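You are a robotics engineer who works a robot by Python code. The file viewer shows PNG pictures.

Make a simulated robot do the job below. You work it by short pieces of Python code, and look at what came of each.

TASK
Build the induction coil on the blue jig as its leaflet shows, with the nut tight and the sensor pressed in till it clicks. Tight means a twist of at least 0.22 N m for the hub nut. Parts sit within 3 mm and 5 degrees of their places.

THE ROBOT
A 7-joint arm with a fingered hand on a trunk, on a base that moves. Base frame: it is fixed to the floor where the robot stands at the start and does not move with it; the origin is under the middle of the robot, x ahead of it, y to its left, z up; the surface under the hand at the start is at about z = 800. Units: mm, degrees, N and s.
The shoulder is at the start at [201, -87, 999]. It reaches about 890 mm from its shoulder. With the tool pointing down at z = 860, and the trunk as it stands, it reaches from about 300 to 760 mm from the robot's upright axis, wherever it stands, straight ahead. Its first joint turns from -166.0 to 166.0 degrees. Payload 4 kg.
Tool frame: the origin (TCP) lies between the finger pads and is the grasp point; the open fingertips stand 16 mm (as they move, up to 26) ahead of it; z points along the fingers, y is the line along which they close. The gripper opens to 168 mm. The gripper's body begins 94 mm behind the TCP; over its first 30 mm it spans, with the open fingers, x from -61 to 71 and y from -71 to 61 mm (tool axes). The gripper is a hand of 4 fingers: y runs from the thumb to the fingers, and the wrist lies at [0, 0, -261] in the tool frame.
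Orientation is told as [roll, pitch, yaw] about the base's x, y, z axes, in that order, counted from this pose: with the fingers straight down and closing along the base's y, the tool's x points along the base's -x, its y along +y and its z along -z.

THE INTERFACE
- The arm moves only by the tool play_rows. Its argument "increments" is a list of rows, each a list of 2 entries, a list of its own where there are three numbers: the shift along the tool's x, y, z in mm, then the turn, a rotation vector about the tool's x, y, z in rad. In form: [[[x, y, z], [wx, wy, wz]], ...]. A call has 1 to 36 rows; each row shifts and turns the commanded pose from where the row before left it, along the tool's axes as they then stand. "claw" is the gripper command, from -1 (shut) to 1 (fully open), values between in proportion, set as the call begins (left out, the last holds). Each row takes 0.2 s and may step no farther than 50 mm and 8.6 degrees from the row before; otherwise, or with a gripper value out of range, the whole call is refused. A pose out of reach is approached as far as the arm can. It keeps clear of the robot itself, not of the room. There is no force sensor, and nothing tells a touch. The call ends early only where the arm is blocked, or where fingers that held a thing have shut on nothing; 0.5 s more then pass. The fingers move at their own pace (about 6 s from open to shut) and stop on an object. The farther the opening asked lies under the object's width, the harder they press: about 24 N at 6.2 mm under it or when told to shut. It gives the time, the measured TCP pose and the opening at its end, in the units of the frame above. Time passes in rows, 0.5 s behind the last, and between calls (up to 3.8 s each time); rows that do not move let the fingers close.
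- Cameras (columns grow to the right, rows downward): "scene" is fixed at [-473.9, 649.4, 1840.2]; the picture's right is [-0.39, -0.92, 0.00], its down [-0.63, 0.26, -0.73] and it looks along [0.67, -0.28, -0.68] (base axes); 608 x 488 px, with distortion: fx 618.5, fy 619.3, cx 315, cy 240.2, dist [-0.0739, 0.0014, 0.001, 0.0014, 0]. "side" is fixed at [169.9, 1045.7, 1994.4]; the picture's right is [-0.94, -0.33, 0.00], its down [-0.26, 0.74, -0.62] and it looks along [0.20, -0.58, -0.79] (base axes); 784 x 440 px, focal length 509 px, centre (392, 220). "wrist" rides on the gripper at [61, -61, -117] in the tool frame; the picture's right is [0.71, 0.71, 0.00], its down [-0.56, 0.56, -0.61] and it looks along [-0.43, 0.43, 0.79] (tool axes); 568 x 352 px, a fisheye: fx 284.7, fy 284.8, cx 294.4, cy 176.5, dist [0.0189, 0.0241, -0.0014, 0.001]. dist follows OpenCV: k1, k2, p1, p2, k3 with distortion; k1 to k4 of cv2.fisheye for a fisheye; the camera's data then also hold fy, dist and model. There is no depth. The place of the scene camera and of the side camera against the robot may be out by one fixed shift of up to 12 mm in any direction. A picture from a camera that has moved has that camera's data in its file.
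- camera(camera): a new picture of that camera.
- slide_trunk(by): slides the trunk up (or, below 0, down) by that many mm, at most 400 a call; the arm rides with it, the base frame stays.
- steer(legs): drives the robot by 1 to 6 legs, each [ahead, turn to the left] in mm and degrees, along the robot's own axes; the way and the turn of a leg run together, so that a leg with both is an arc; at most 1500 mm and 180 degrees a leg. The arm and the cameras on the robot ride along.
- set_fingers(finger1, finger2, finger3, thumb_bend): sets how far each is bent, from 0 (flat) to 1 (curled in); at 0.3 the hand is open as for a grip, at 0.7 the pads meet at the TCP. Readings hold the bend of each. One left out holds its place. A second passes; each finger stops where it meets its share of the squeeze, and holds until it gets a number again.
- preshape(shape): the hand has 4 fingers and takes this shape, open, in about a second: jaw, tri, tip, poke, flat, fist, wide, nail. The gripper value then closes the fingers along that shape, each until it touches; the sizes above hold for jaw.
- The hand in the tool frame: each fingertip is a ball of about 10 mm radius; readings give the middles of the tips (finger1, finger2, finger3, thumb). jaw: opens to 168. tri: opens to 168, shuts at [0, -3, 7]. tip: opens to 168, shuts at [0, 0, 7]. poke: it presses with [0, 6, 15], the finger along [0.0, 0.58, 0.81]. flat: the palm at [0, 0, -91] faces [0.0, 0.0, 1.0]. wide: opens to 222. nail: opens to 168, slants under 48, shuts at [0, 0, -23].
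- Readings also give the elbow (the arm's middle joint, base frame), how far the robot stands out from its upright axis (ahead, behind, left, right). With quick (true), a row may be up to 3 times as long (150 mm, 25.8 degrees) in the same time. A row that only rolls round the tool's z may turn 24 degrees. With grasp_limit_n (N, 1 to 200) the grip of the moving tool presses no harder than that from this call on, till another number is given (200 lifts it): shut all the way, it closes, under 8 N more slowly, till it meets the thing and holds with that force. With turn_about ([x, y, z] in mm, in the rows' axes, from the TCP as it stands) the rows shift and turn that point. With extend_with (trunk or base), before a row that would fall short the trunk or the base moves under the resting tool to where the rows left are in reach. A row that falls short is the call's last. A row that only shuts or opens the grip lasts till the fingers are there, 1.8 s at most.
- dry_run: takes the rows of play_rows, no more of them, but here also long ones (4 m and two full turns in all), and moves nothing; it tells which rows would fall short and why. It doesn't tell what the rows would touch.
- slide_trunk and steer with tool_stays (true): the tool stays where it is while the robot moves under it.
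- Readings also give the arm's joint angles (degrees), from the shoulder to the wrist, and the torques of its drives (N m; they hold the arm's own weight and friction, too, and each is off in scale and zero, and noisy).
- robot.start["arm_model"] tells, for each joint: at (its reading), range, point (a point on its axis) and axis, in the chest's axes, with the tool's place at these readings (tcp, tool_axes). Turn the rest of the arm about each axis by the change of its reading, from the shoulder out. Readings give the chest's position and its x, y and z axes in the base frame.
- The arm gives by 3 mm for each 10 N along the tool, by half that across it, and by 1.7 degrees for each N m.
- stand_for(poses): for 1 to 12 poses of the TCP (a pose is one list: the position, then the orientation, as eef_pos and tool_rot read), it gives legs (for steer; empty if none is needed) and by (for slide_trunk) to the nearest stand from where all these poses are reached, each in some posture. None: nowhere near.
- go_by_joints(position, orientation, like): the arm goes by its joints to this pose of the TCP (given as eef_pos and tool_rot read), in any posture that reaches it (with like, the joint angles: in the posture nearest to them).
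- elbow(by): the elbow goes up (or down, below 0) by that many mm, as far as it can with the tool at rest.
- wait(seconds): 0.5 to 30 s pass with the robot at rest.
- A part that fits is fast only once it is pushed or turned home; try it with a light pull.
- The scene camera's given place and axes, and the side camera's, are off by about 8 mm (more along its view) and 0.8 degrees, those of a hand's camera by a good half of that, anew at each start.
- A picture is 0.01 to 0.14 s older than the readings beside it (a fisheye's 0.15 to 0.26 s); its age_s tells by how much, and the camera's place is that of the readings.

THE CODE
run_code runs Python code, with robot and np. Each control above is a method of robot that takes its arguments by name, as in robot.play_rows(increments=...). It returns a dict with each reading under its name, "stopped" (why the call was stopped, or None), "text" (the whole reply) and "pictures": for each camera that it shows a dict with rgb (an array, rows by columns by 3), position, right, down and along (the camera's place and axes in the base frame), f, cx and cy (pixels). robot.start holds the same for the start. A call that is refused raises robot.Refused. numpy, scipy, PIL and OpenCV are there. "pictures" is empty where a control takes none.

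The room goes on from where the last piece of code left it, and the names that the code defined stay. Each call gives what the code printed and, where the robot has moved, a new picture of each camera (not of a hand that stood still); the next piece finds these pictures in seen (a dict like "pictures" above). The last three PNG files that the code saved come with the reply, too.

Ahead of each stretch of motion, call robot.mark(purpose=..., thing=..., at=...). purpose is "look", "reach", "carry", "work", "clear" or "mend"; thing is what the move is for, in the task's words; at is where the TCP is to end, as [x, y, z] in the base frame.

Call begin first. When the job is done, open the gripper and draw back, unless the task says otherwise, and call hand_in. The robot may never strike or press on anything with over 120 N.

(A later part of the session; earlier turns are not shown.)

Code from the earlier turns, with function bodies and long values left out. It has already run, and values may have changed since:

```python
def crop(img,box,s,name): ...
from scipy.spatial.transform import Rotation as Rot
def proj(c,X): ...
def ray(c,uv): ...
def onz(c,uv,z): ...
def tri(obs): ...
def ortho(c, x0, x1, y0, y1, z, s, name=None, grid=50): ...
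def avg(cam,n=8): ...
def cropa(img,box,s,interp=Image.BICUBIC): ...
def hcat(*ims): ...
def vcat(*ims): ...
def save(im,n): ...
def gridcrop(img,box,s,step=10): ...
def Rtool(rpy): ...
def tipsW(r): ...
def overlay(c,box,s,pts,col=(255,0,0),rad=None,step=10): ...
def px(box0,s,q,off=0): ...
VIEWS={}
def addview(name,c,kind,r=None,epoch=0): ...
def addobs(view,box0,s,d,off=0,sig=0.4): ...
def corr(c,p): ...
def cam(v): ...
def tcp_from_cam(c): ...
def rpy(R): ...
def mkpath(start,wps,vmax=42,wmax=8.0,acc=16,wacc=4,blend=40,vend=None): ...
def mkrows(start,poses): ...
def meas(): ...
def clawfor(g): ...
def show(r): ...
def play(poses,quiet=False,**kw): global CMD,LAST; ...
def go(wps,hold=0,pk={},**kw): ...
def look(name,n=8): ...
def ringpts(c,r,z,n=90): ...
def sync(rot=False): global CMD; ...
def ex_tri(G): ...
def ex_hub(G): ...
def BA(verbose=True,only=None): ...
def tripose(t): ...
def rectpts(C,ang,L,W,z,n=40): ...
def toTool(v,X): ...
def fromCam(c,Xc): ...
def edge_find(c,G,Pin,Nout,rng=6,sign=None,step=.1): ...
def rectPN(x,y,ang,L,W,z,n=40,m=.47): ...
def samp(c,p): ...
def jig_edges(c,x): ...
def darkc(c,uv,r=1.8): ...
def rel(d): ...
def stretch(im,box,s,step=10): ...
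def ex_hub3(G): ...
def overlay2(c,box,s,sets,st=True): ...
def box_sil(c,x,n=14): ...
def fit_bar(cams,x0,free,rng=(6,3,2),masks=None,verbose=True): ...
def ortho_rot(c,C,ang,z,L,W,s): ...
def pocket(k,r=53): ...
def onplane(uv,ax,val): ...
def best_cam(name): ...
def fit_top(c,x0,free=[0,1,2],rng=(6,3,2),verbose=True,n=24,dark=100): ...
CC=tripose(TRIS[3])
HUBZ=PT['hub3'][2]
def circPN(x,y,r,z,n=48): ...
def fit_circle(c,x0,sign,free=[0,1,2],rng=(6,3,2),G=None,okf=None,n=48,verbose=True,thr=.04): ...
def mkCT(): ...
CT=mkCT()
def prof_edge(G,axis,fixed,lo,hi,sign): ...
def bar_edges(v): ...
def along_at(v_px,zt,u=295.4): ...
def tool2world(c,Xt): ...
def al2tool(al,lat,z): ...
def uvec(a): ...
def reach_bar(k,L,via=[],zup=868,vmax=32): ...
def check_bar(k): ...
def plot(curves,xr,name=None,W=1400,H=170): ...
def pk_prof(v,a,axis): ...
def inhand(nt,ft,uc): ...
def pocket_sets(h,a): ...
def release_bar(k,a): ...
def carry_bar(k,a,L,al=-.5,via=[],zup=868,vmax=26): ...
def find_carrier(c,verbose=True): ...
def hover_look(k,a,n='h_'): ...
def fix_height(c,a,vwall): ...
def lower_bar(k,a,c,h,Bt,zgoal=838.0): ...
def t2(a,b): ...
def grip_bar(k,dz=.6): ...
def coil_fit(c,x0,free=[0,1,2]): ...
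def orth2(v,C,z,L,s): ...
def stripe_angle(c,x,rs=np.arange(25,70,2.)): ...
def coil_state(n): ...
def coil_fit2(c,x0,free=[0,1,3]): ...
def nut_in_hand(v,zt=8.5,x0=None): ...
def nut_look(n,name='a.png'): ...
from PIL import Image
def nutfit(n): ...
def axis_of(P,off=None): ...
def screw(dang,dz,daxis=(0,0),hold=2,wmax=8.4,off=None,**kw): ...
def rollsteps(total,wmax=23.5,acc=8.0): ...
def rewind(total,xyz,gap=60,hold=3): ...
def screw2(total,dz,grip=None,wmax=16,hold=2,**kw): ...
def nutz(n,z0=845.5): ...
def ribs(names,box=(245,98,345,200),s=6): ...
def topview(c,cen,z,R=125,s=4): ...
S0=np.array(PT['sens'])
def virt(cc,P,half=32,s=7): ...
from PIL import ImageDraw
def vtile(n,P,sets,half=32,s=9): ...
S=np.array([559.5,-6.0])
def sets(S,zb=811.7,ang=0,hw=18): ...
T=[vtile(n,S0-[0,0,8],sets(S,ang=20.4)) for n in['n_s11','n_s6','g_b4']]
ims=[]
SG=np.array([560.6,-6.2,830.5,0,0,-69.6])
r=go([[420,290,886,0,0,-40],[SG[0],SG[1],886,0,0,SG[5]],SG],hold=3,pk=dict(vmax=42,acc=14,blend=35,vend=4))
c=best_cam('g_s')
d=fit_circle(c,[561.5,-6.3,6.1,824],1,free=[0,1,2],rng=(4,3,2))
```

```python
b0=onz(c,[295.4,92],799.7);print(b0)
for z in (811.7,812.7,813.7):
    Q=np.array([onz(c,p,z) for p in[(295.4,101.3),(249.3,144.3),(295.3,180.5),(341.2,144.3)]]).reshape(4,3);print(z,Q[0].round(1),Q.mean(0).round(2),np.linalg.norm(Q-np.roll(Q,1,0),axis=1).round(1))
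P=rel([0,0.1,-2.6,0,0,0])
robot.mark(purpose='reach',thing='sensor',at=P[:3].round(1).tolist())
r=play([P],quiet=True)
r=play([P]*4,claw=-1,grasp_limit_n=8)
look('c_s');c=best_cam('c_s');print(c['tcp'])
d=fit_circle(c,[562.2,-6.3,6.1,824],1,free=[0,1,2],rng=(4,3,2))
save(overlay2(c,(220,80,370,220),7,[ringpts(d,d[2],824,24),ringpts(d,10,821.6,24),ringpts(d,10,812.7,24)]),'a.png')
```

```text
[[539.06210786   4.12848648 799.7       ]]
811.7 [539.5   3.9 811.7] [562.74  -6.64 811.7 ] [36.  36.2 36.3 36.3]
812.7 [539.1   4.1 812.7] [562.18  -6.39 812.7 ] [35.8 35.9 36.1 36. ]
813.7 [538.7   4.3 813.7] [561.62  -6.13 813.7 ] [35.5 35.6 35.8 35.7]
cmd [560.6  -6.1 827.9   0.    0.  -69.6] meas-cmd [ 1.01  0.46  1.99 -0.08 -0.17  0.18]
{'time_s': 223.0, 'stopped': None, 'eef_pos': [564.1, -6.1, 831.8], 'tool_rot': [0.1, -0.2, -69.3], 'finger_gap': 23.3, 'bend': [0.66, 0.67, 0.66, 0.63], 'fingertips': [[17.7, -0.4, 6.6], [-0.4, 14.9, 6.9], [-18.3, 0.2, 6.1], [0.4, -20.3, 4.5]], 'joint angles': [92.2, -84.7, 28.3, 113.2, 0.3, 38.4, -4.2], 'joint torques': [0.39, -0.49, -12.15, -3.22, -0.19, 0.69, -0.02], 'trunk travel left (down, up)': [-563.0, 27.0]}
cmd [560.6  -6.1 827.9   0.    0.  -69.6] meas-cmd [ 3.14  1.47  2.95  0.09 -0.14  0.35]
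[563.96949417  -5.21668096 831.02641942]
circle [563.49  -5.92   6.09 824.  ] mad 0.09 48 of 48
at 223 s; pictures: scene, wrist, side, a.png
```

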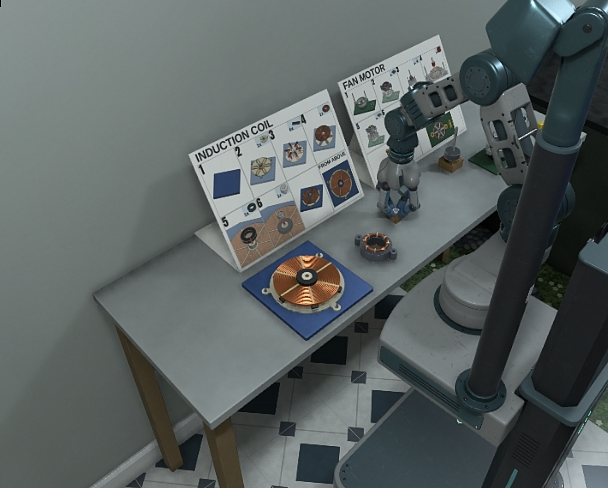

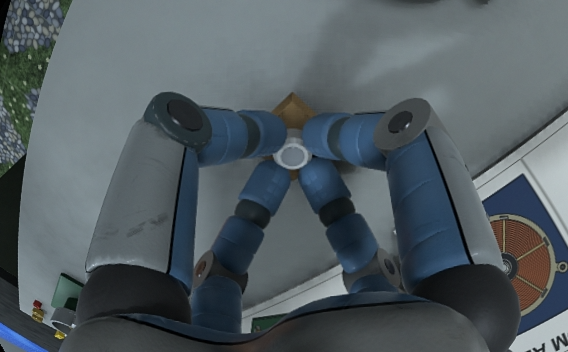

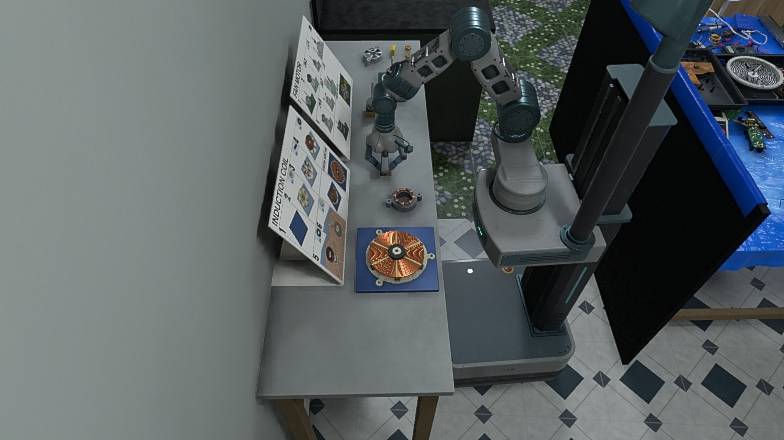

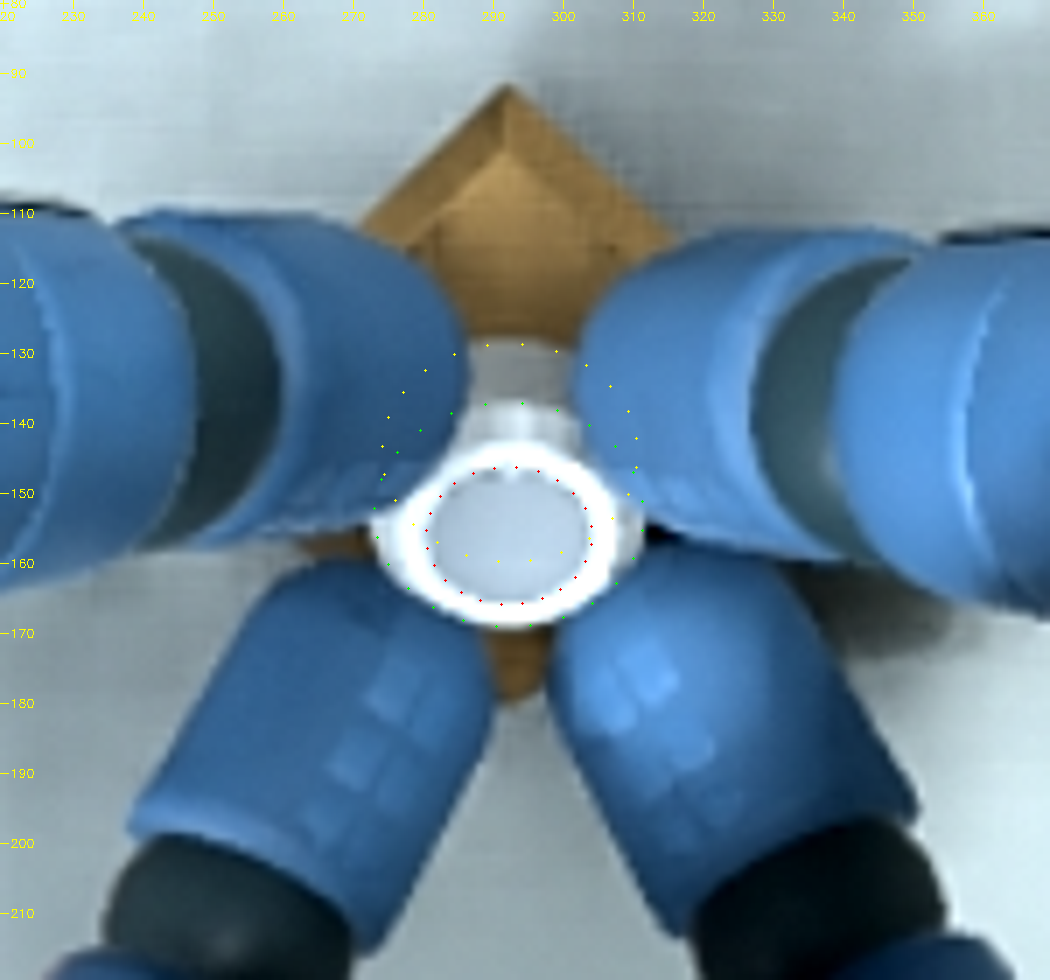

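```python
robot.mark(purpose='carry',thing='sensor',at=[561.2,-5.9,852])
ps=[rel([.6,.2,z,0,0,0]) for z in (2,5,10,17,24,24,24,24)]
r=play(ps)
look('u_s');c=best_cam('u_s');print(c['tcp'])
def sens_in_hand(v,zt=6.0,x0=(-.5,-1.8)):
    ct=dict(CT,rgb=VIEWS[v]['c']['rgb'])
    return fit_circle(ct,[*x0,6.1,zt],1,free=[0,1,2],rng=(4,3,2))
for v in('g_s','c_s','u_s'): sh=sens_in_hand(v,x0=(0,0) if v=='g_s' else (-.5,-1.8))
ct=dict(CT,rgb=VIEWS['u_s']['c']['rgb'])
save(overlay2(ct,(220,70,370,210),7,[ringpts(sh,sh[2],6,24),ringpts(sh,10,8.4,24),ringpts(sh,10,17.3,24)]),'a.png')
```

```text
{'time_s': 224.7, 'stopped': None, 'eef_pos': [562.4, -6.2, 853.6], 'tool_rot': [0.1, -0.2, -69.4], 'finger_gap': 23.1, 'bend': [0.67, 0.68, 0.67, 0.63], 'fingertips': [[17.0, -0.5, 6.4], [0.2, 13.6, 5.6], [-17.3, 0.6, 6.4], [0.4, -20.3, 4.5]], 'joint angles': [93.9, -86.4, 25.8, 111.0, 0.3, 43.2, -4.2], 'joint torques': [-0.19, -0.21, -12.89, -5.28, 0.04, 0.05, -0.04], 'trunk travel left (down, up)': [-563.0, 27.0]}
cmd [561.2  -5.9 851.9   0.    0.  -69.6] meas-cmd [ 2.26 -0.02  1.29  0.02 -0.16  0.27]
[562.97756252  -5.91086736 853.09316478]
circle [ 1.36 -0.26  5.98  6.  ] mad 0.10 48 of 48
circle [ 0.03 -1.18  6.04  6.  ] mad 0.10 48 of 48
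circle [-0.18 -1.8   6.1   6.  ] mad 0.10 48 of 48
at 225 s; pictures: scene, wrist, side, a.png
```

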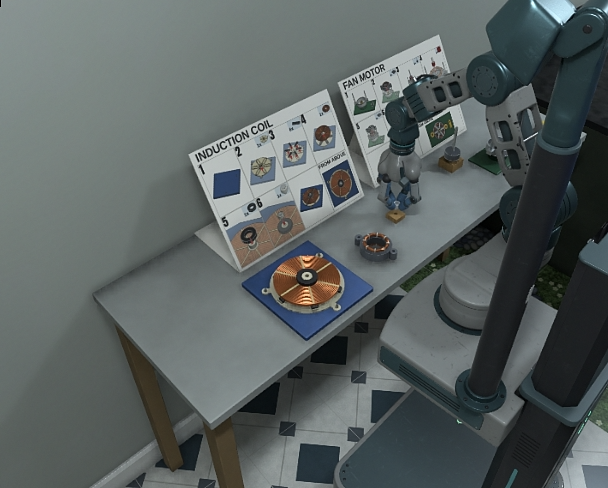

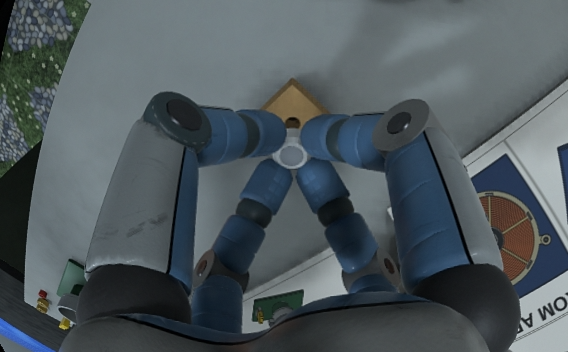

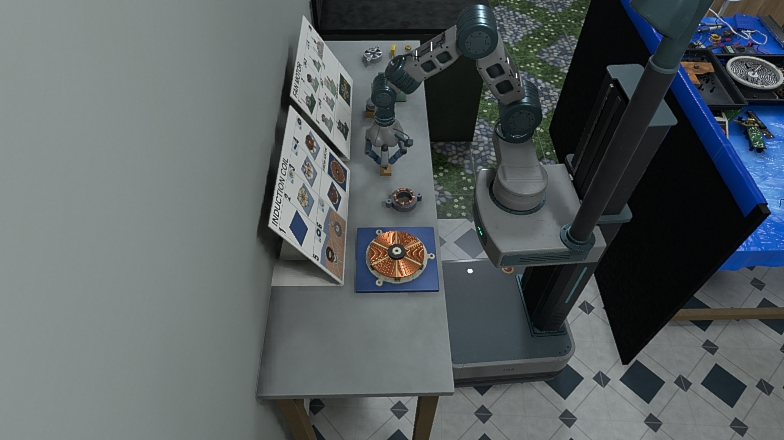

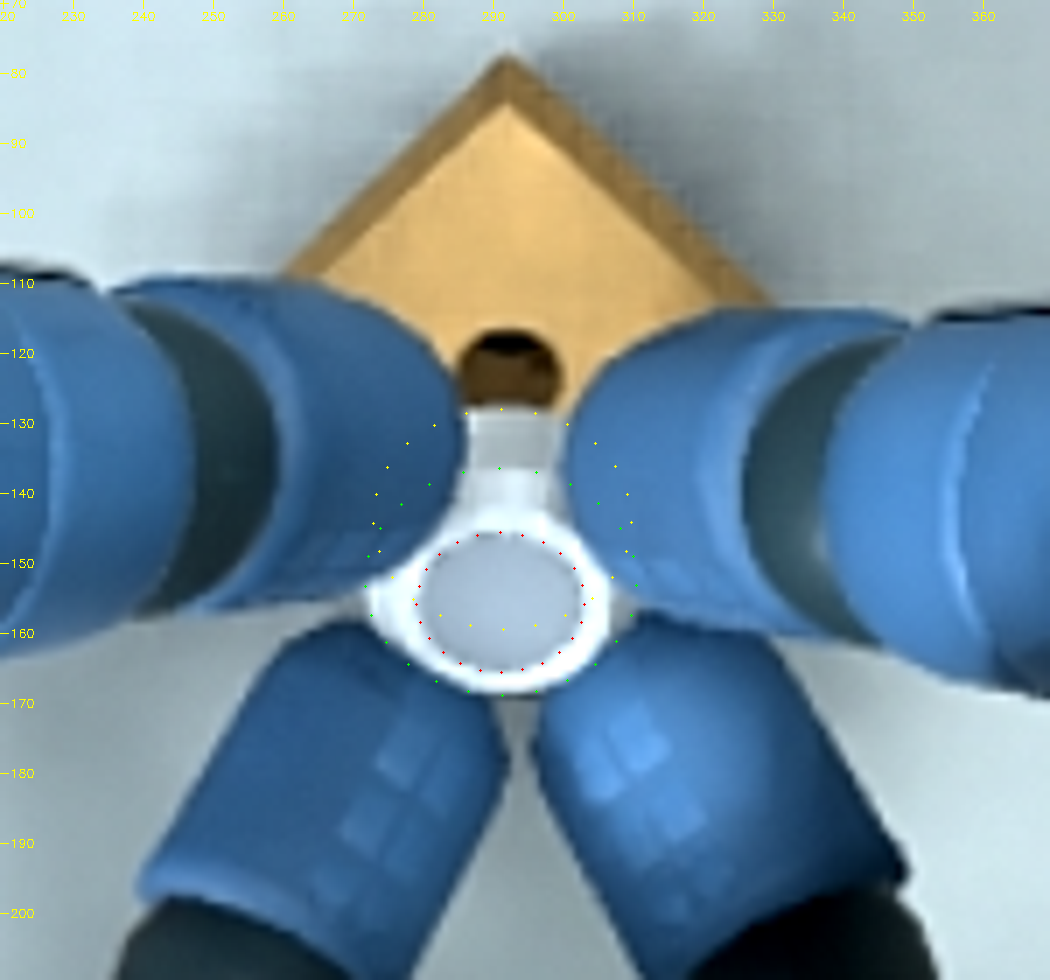

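```python
SH=np.array([418.7,298.1,871.5,0,0,-69.6])
robot.mark(purpose='carry',thing='sensor',at=[418.7,298.1,860])
r=go([[558,0,886,0,0,-69.6],[SH[0],SH[1],888,0,0,-69.6],SH],hold=4,pk=dict(vmax=38,acc=10,blend=25,vend=3))
def sens_look(n,zt=5.5):
    look(n);c=best_cam(n);print('tcp',c['tcp'].round(2));sh=sens_in_hand(n,zt,(0,-2))
    xc=coil_fit2(c,[*CC[:2],76,833],[0,1,3]);Sw=tool2world(c,[*sh[:2],zt]);print('sensor',Sw.round(2),'coil-sensor',(xc[:2]-Sw[:2]).round(2))
    save(overlay2(c,(230,70,360,200),8,[ringpts(Sw,sh[2],Sw[2],24),ringpts(Sw,10,Sw[2]-2.4,36),ringpts(Sw,10,Sw[2]-11.3,36),ringpts(xc,4.5,xc[3]+10.5,24),ringpts(xc,12,xc[3]+10.5,36),ringpts(xc,24,xc[3]+10,48)]),'a.png')
    return c,sh,xc,Sw
c,sh,xc,Sw=sens_look('h_s')
```

```text
{'time_s': 229.0, 'stopped': None, 'eef_pos': [419.2, 296.4, 874.8], 'tool_rot': [0.1, -0.2, -69.4], 'finger_gap': 23.0, 'bend': [0.67, 0.68, 0.67, 0.63], 'fingertips': [[17.0, -0.5, 6.4], [0.3, 14.5, 5.7], [-17.3, 0.6, 6.4], [-0.2, -19.8, 3.9]], 'joint angles': [66.6, -110.9, 27.2, 103.6, 0.2, 49.4, 47.7], 'joint torques': [0.14, -0.29, -13.54, -5.65, 0.01, 0.0, -0.01], 'trunk travel left (down, up)': [-563.0, 27.0]}
cmd [418.7 298.1 871.5   0.    0.  -69.6] meas-cmd [ 1.19  0.43  2.56  0.05 -0.19  0.2 ]
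tcp [419.59 297.61 874.13]
circle [ 0.02 -1.67  6.01  5.5 ] mad 0.09 48 of 48
circle [419.59 298.64  76.   833.5 ] mad 0.23 62 of 180
sensor [418.03 297.03 868.63] coil-sensor [1.56 1.62]
at 229 s; pictures: scene, wrist, side, a.png
```

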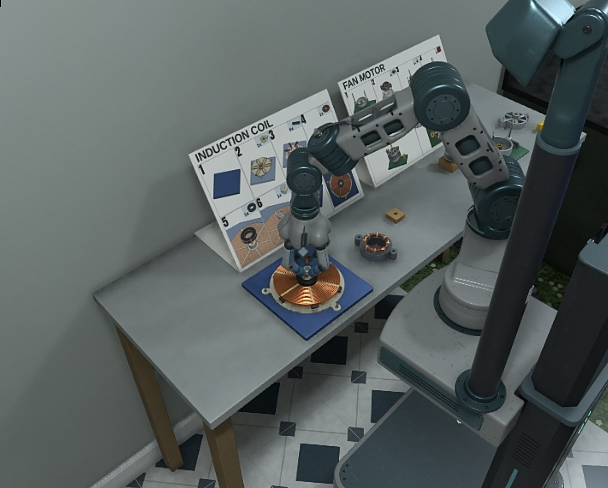

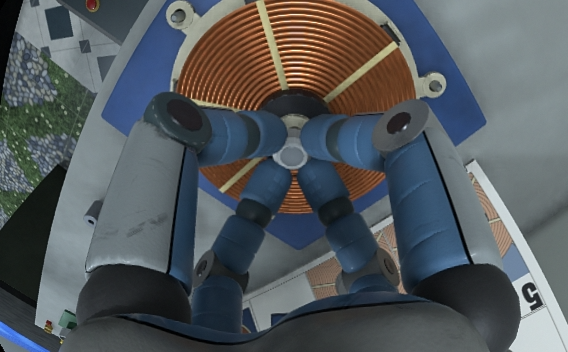

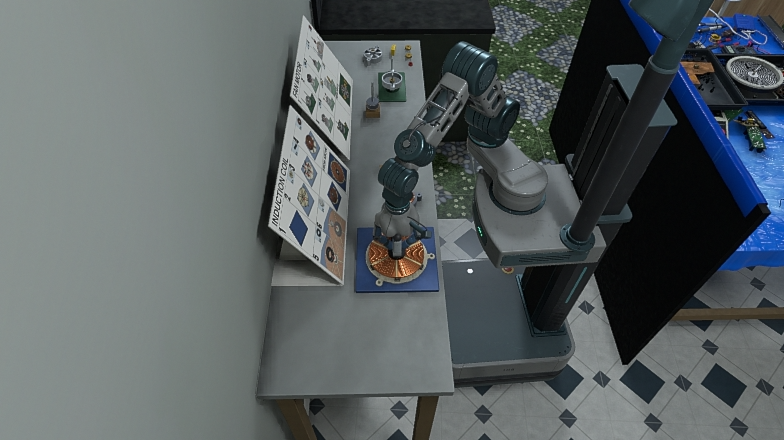

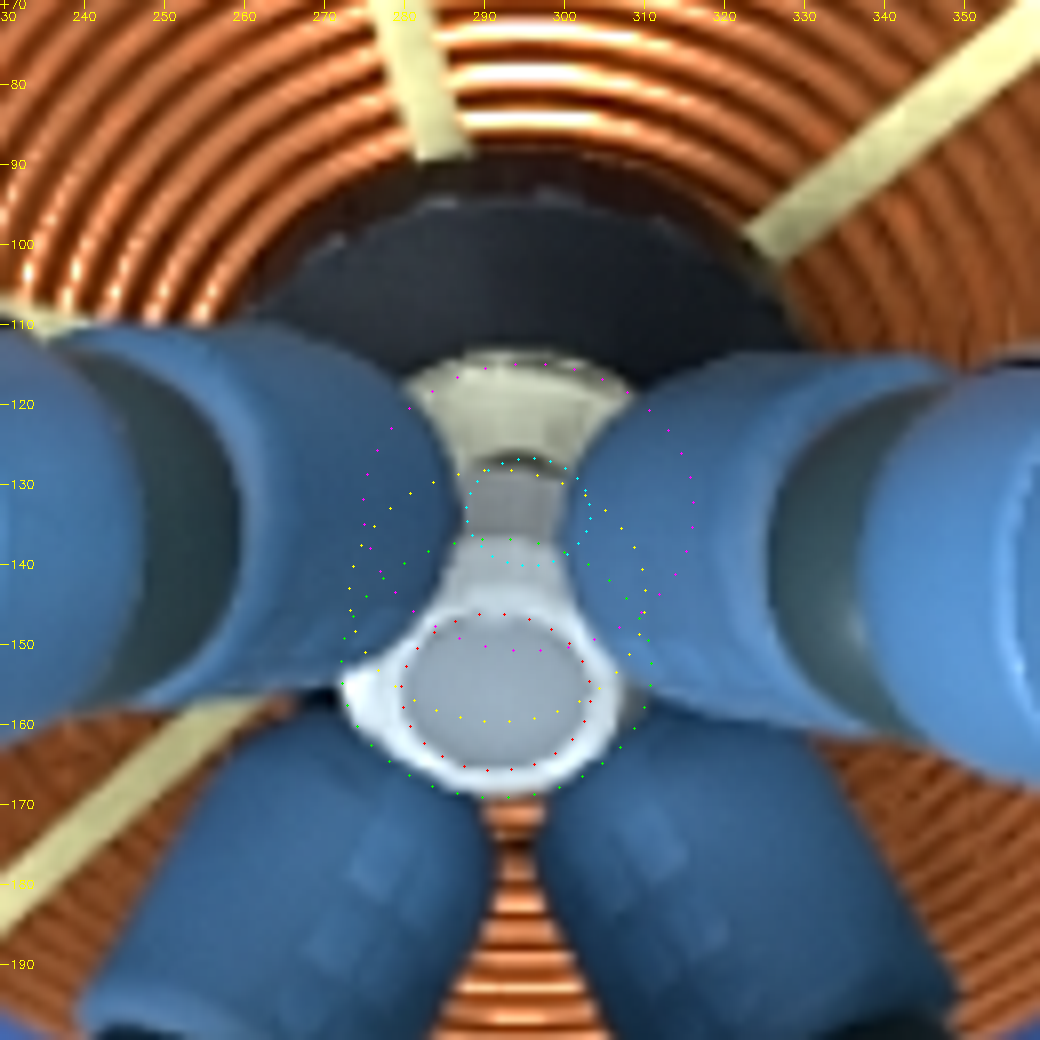

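```python
import io,contextlib
A=[];b=[]
for n in ['n_on1','n_s1','n_s2','n_r1','n_s3','n_s4','n_s5','n_s6','n_s8','n_s11']:
    cc=best_cam(n)
    with contextlib.redirect_stdout(io.StringIO()):
        x=coil_fit2(cc,[*CC[:2],76,833],[0,1,3]);hh=fit_circle(cc,[*x[:2],4.5,HUBZ],1,free=[0,1,2],rng=(4,3,2))
    H3=np.array([*hh[:2],HUBZ]);dv=H3-cc['position'];dv/=np.linalg.norm(dv);M=np.eye(3)-np.outer(dv,dv)
    A.append(M);b.append(M@(H3-x[[0,1,3]]));print(n,hh[2].round(2),(H3-x[[0,1,3]]).round(2))
HO=np.linalg.lstsq(np.vstack(A),np.hstack(b),rcond=None)[0];print('HO',HO.round(2));print(np.array([bb-M@HO for M,bb in zip(A,b)]).round(2))
Hh=xc[[0,1,3]]+HO;print('hub',Hh.round(2),'hub-sensor',(Hh-Sw).round(2))
save(overlay2(c,(260,85,330,145),14,[ringpts(Hh,4.5,Hh[2],36),ringpts(Hh,11.5,Hh[2],72),ringpts(Hh,24,Hh[2]-1,96)]),'a.png')
cc=best_cam('n_s11');x=coil_fit2(cc,[*CC[:2],76,833],[0,1,3]);H1=x[[0,1,3]]+HO
save(overlay2(cc,(260,100,330,170),14,[ringpts(H1,4.5,H1[2],36),ringpts(H1,11.5,H1[2],72),ringpts(H1,24,H1[2]-1,96)]),'b.png')
```

```text
n_on1 4.34 [-0.77 -1.05 10.11]
n_s1 4.52 [-0.08 -0.16 10.51]
n_s2 4.46 [-0.85 -0.77 10.19]
n_r1 4.45 [-0.65 -0.96 10.34]
n_s3 4.42 [-0.46 -0.97 11.27]
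n_s4 4.46 [-1.39 -0.82  9.36]
n_s5 4.5 [-0.41 -0.01  8.91]
n_s6 4.4 [-0.57 -0.78 11.17]
n_s8 4.46 [-0.52 -0.36 10.21]
n_s11 4.42 [-0.73 -0.84 11.14]
HO [-0.39 -0.73 10.77]
[[ 0.03 -0.27 -0.  ]
 [ 0.07  0.4   0.19]
 [-0.14  0.18  0.01]
 [ 0.01 -0.2   0.  ]
 [ 0.19 -0.16  0.09]
 [-0.23  0.42 -0.02]
 [ 0.28 -0.31 -0.25]
 [ 0.05 -0.02  0.03]
 [-0.18  0.02 -0.  ]
 [-0.07 -0.07 -0.05]]
hub [419.2  297.91 844.27] hub-sensor [  1.17   0.88 -24.36]
circle [419.23 299.1   76.   832.35] mad 0.15 51 of 180
at 229 s; pictures: a.png, b.png
```

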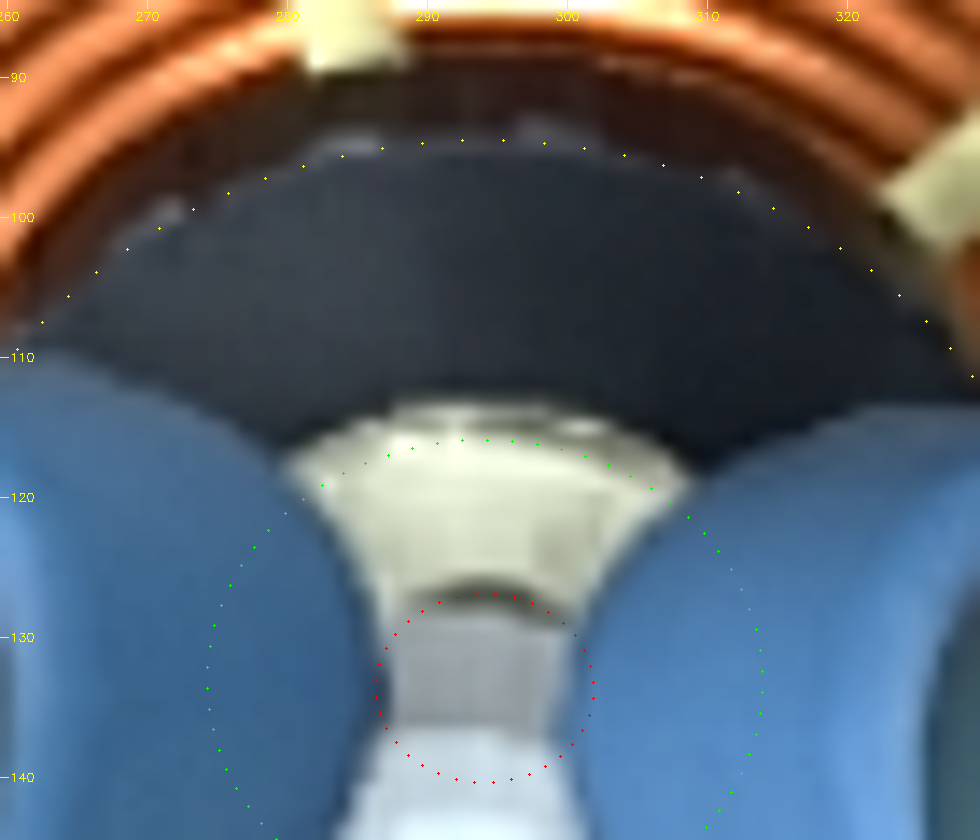

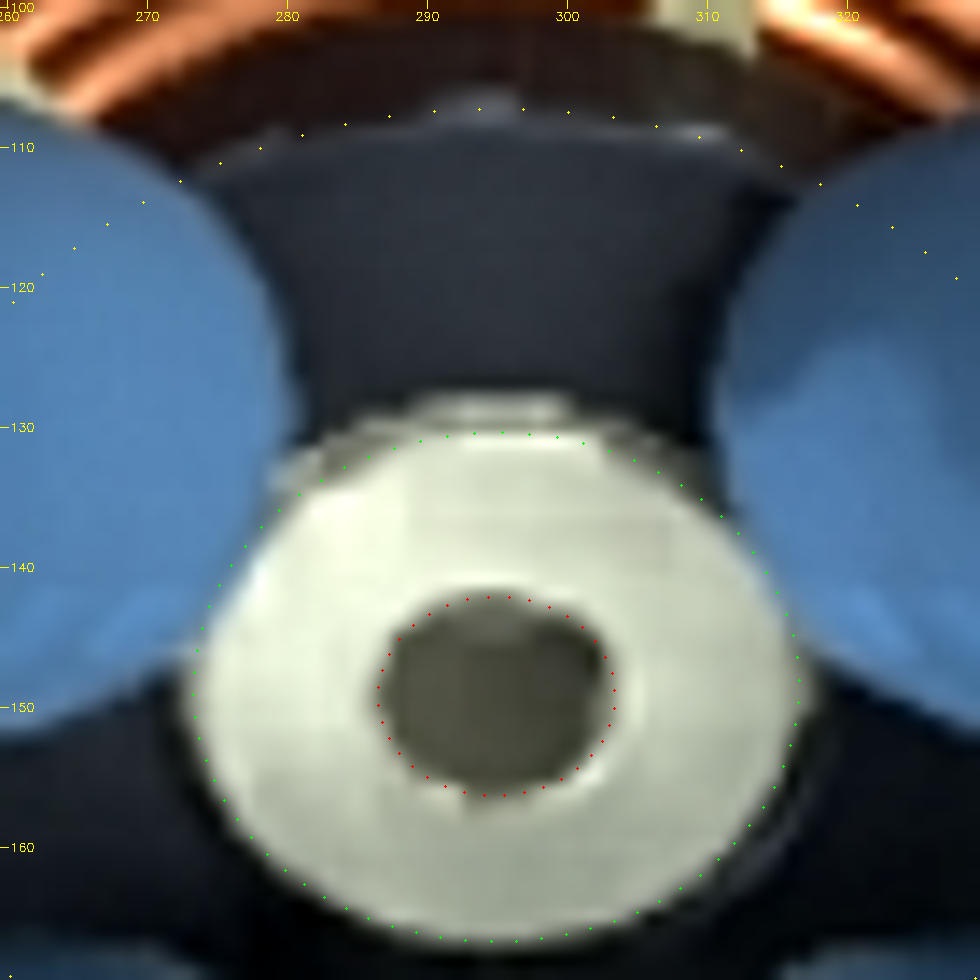

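```python
P=rel([.85,1.0,-3.5,0,0,0])
r=play([rel([.7,.8,-1.5,0,0,0])]+[P]*4)
def sl(n):
    c,sh,xc,Sw=sens_look(n);Hh=xc[[0,1,3]]+HO;print('hub',Hh.round(2),'hub-sensor',(Hh-Sw).round(2))
    save(overlay2(c,(255,85,335,175),11,[ringpts(Sw,sh[2],Sw[2],24),ringpts(Hh,11.5,Hh[2],72),ringpts(Hh,24,Hh[2]-1,96),ringpts(Sw,10,Sw[2]-2.4,36),ringpts(Sw,10,Sw[2]-11.3,36)]),'a.png');return c,sh,Hh,Sw
c,sh,Hh,Sw=sl('h_s2')
```

```text
{'time_s': 230.6, 'stopped': None, 'eef_pos': [421.1, 298.0, 870.7], 'tool_rot': [0.1, -0.2, -69.4], 'finger_gap': 22.8, 'bend': [0.67, 0.68, 0.67, 0.63], 'fingertips': [[17.0, -0.5, 6.4], [0.3, 14.5, 5.7], [-17.3, 0.6, 6.4], [-0.2, -19.8, 3.9]], 'joint angles': [66.4, -110.6, 27.7, 103.5, 0.2, 48.9, 47.5], 'joint torques': [-0.14, -0.37, -13.82, -5.55, -0.03, 0.03, -0.02], 'trunk travel left (down, up)': [-563.0, 27.0]}
cmd [419.6 299.1 868.    0.    0.  -69.6] meas-cmd [ 2.21 -1.33  1.29 -0.17 -0.07  0.32]
tcp [421.48 298.04 869.7 ]
circle [ 0.14 -1.73  5.99  5.5 ] mad 0.10 48 of 48
circle [419.86 298.43  76.   832.65] mad 0.19 61 of 180
sensor [419.8  297.54 864.2 ] coil-sensor [0.06 0.88]
hub [419.47 297.69 843.42] hub-sensor [ -0.33   0.15 -20.78]
at 231 s; pictures: scene, wrist, side, a.png
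```

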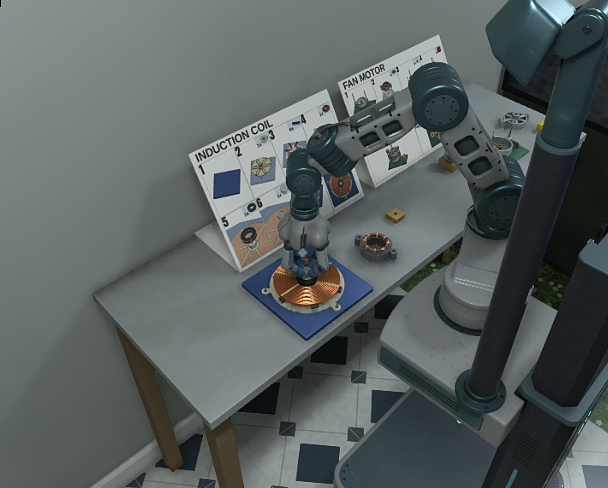

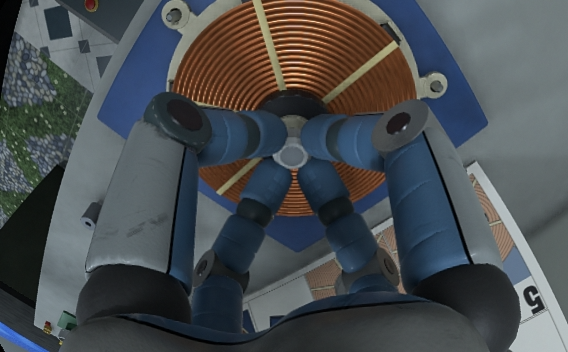

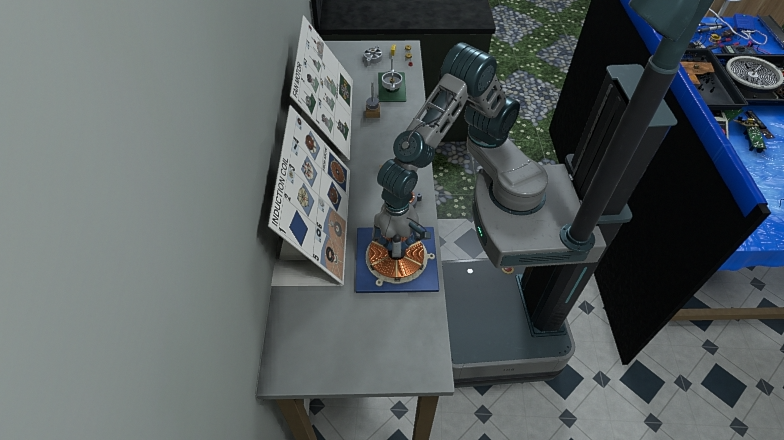

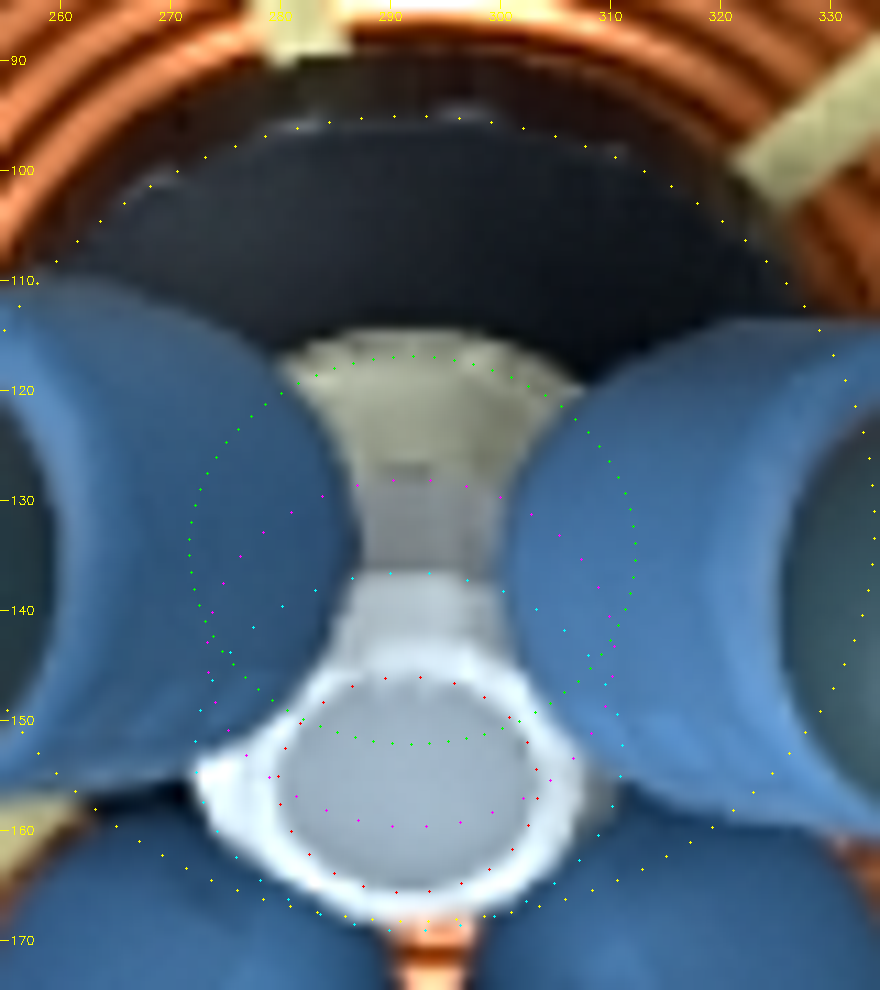

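```python
ps=[rel([-.45,.15,z,0,0,0]) for z in(-1,-2.5,-4,-5.5,-5.5,-5.5,-5.5)]
r=play(ps)
c,sh,Hh,Sw=sl('l_s')
```

```text
{'time_s': 232.5, 'stopped': None, 'eef_pos': [420.6, 298.2, 864.5], 'tool_rot': [0.1, -0.2, -69.4], 'finger_gap': 22.9, 'bend': [0.67, 0.68, 0.67, 0.63], 'fingertips': [[16.0, -0.3, 5.9], [0.3, 14.5, 5.7], [-17.3, 0.6, 6.4], [-0.2, -19.8, 3.9]], 'joint angles': [66.3, -110.6, 28.5, 103.8, 0.3, 47.9, 47.6], 'joint torques': [-0.17, -0.62, -13.85, -5.33, -0.13, -0.01, -0.04], 'trunk travel left (down, up)': [-563.0, 27.0]}
cmd [419.1 299.2 862.5   0.    0.  -69.6] meas-cmd [ 0.61  0.79  1.17 -0.04 -0.1   0.27]
tcp [420.2  299.27 863.78]
circle [ 0.1  -1.73  6.03  5.5 ] mad 0.09 48 of 48
circle [419.12 299.44  76.   832.79] mad 0.22 60 of 180
sensor [418.55 298.75 858.28] coil-sensor [0.57 0.69]
hub [418.74 298.71 843.56] hub-sensor [  0.19  -0.04 -14.73]
at 233 s; pictures: scene, wrist, side, a.png
```

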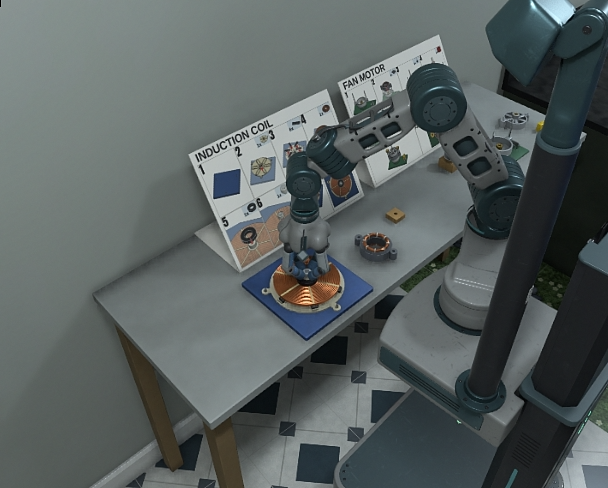

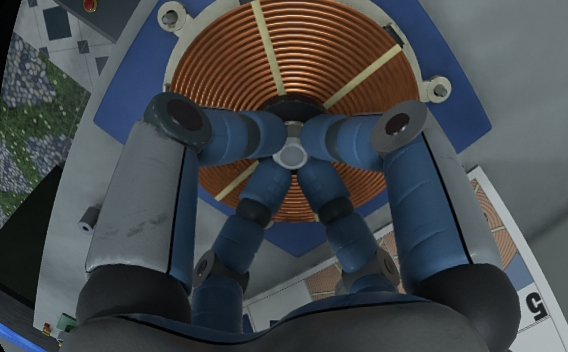

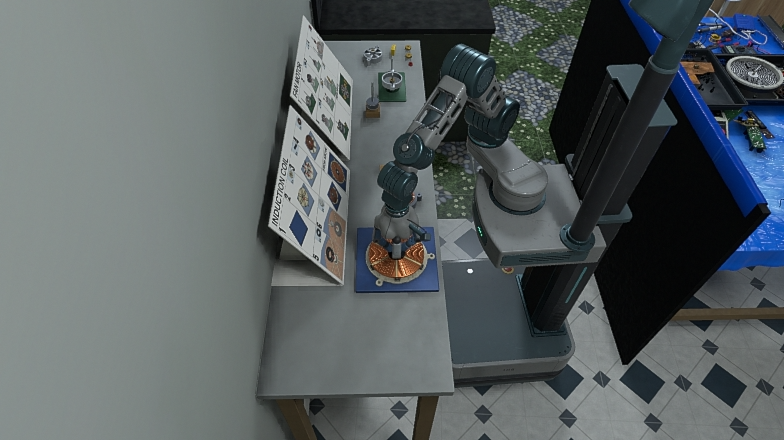

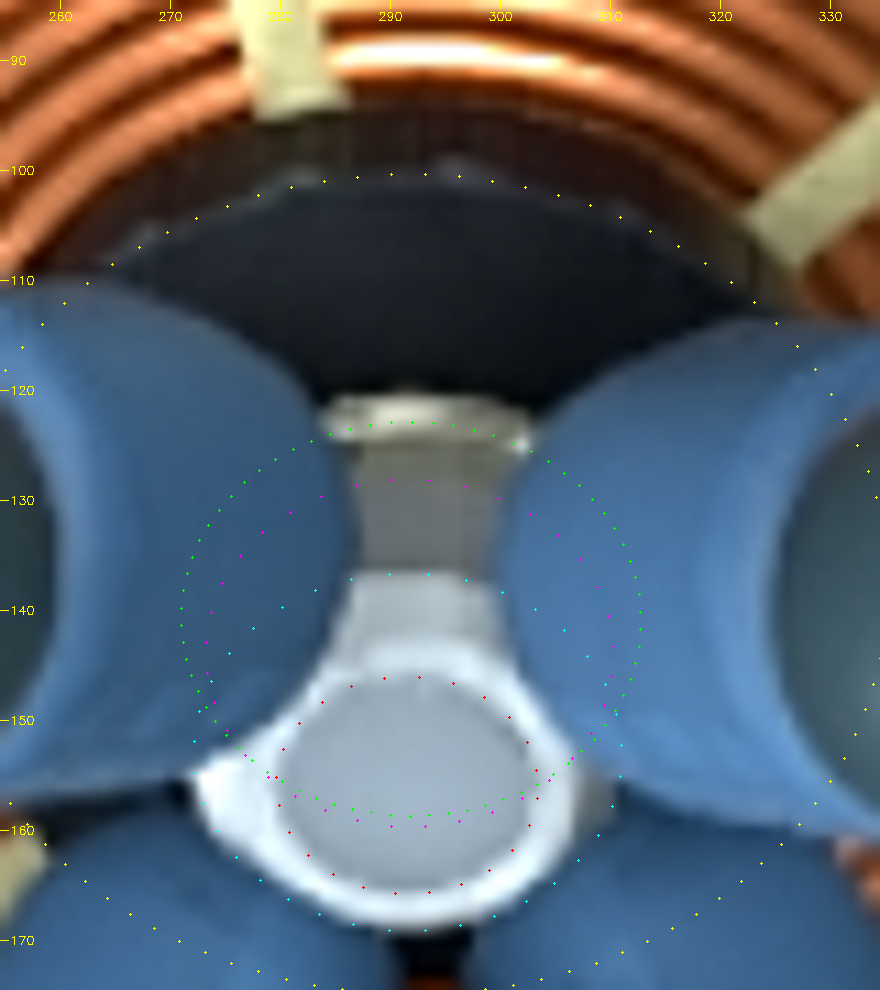

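```python
robot.mark(purpose='work',thing='sensor',at=[419.2,299.2,856.0])
ps=[rel([.1,0,z,0,0,0]) for z in(-1.5,-3,-4.5,-5.7,-6.5,-6.5,-6.5,-6.5)]
r=play(ps)
c,sh,Hh,Sw=sl('p_s')
```

```text
{'time_s': 234.7, 'stopped': None, 'eef_pos': [421.0, 299.4, 861.1], 'tool_rot': [0.2, -0.3, -69.4], 'finger_gap': 22.9, 'bend': [0.67, 0.68, 0.67, 0.63], 'fingertips': [[16.0, -0.3, 5.9], [0.3, 14.5, 5.7], [-17.3, 0.6, 6.4], [-0.2, -19.8, 3.9]], 'joint angles': [66.1, -110.4, 28.9, 103.8, 0.4, 47.5, 47.6], 'joint torques': [-0.4, -0.5, -10.23, -3.68, -0.19, -0.42, -0.02], 'trunk travel left (down, up)': [-563.0, 27.0]}
cmd [419.2 299.2 856.    0.    0.  -69.6] meas-cmd [ 1.84 -0.08  4.97 -0.05 -0.22  0.24]
tcp [421.07 299.43 860.74]
circle [ 0.11 -1.68  6.05  5.5 ] mad 0.09 48 of 48
circle [419.53 299.36  76.   832.61] mad 0.11 59 of 180
sensor [419.47 298.93 855.24] coil-sensor [0.07 0.44]
hub [419.15 298.63 843.38] hub-sensor [ -0.32  -0.3  -11.86]
at 235 s; pictures: scene, wrist, side, a.png
```

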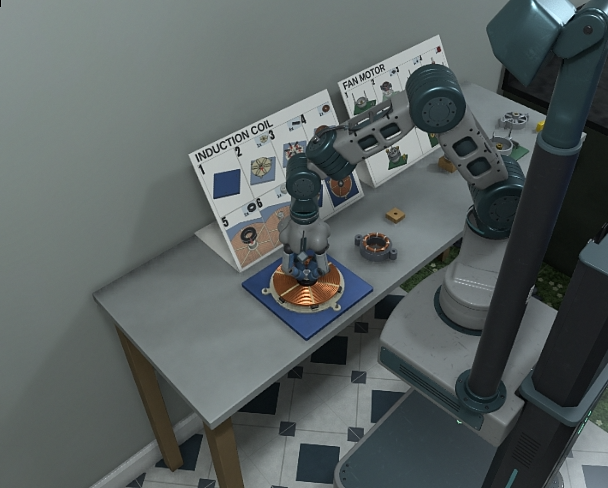

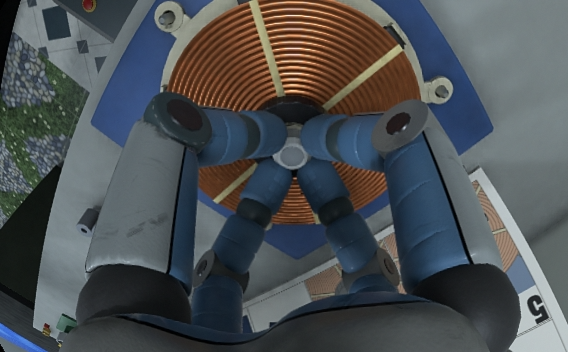

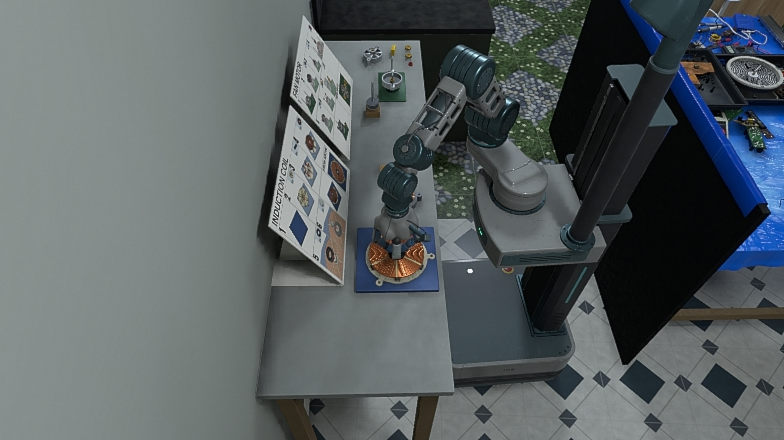

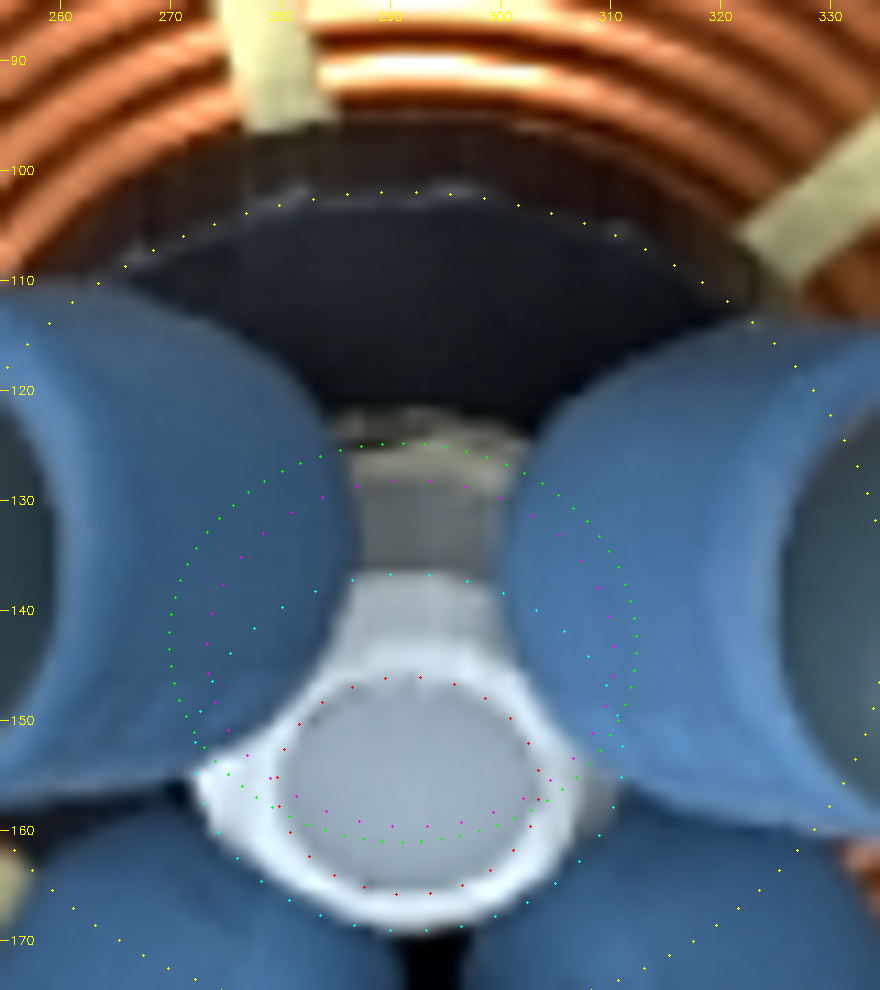

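```python
robot.mark(purpose='work',thing='sensor',at=[419.0,299.1,852.0])
ps=[rel([-.2,-.1,z,0,0,0]) for z in(-1.5,-3,-4,-4,-4,-4)]
r=play(ps)
c,sh,Hh,Sw=sl('p_s2')
ribs(['l_s','p_s','p_s2'],box=(265,95,320,175),s=10).save('b.png')
```

```text
{'time_s': 236.4, 'stopped': None, 'eef_pos': [421.2, 299.1, 860.0], 'tool_rot': [0.3, -0.3, -69.3], 'finger_gap': 24.4, 'bend': [0.67, 0.68, 0.67, 0.63], 'fingertips': [[16.0, -0.6, 4.5], [0.3, 14.5, 5.7], [-17.3, 0.6, 6.4], [-0.2, -19.8, 3.9]], 'joint angles': [66.0, -110.5, 29.0, 103.9, 0.6, 47.3, 47.7], 'joint torques': [-0.91, -1.34, -7.52, -2.52, -0.6, -0.73, -0.01], 'trunk travel left (down, up)': [-563.0, 27.0]}
cmd [419.  299.2 852.    0.    0.  -69.6] meas-cmd [ 1.96  0.43  8.99  0.26 -0.29  0.18]
tcp [421.13 299.49 860.19]
circle [-0.2  -1.44  6.05  5.5 ] mad 0.10 48 of 48
circle [419.79 299.3   76.   832.64] mad 0.20 59 of 180
sensor [419.88 298.78 854.69] coil-sensor [-0.1   0.52]
hub [419.4  298.57 843.41] hub-sensor [ -0.48  -0.21 -11.28]
at 236 s; pictures: scene, wrist, side, a.png, b.png
```

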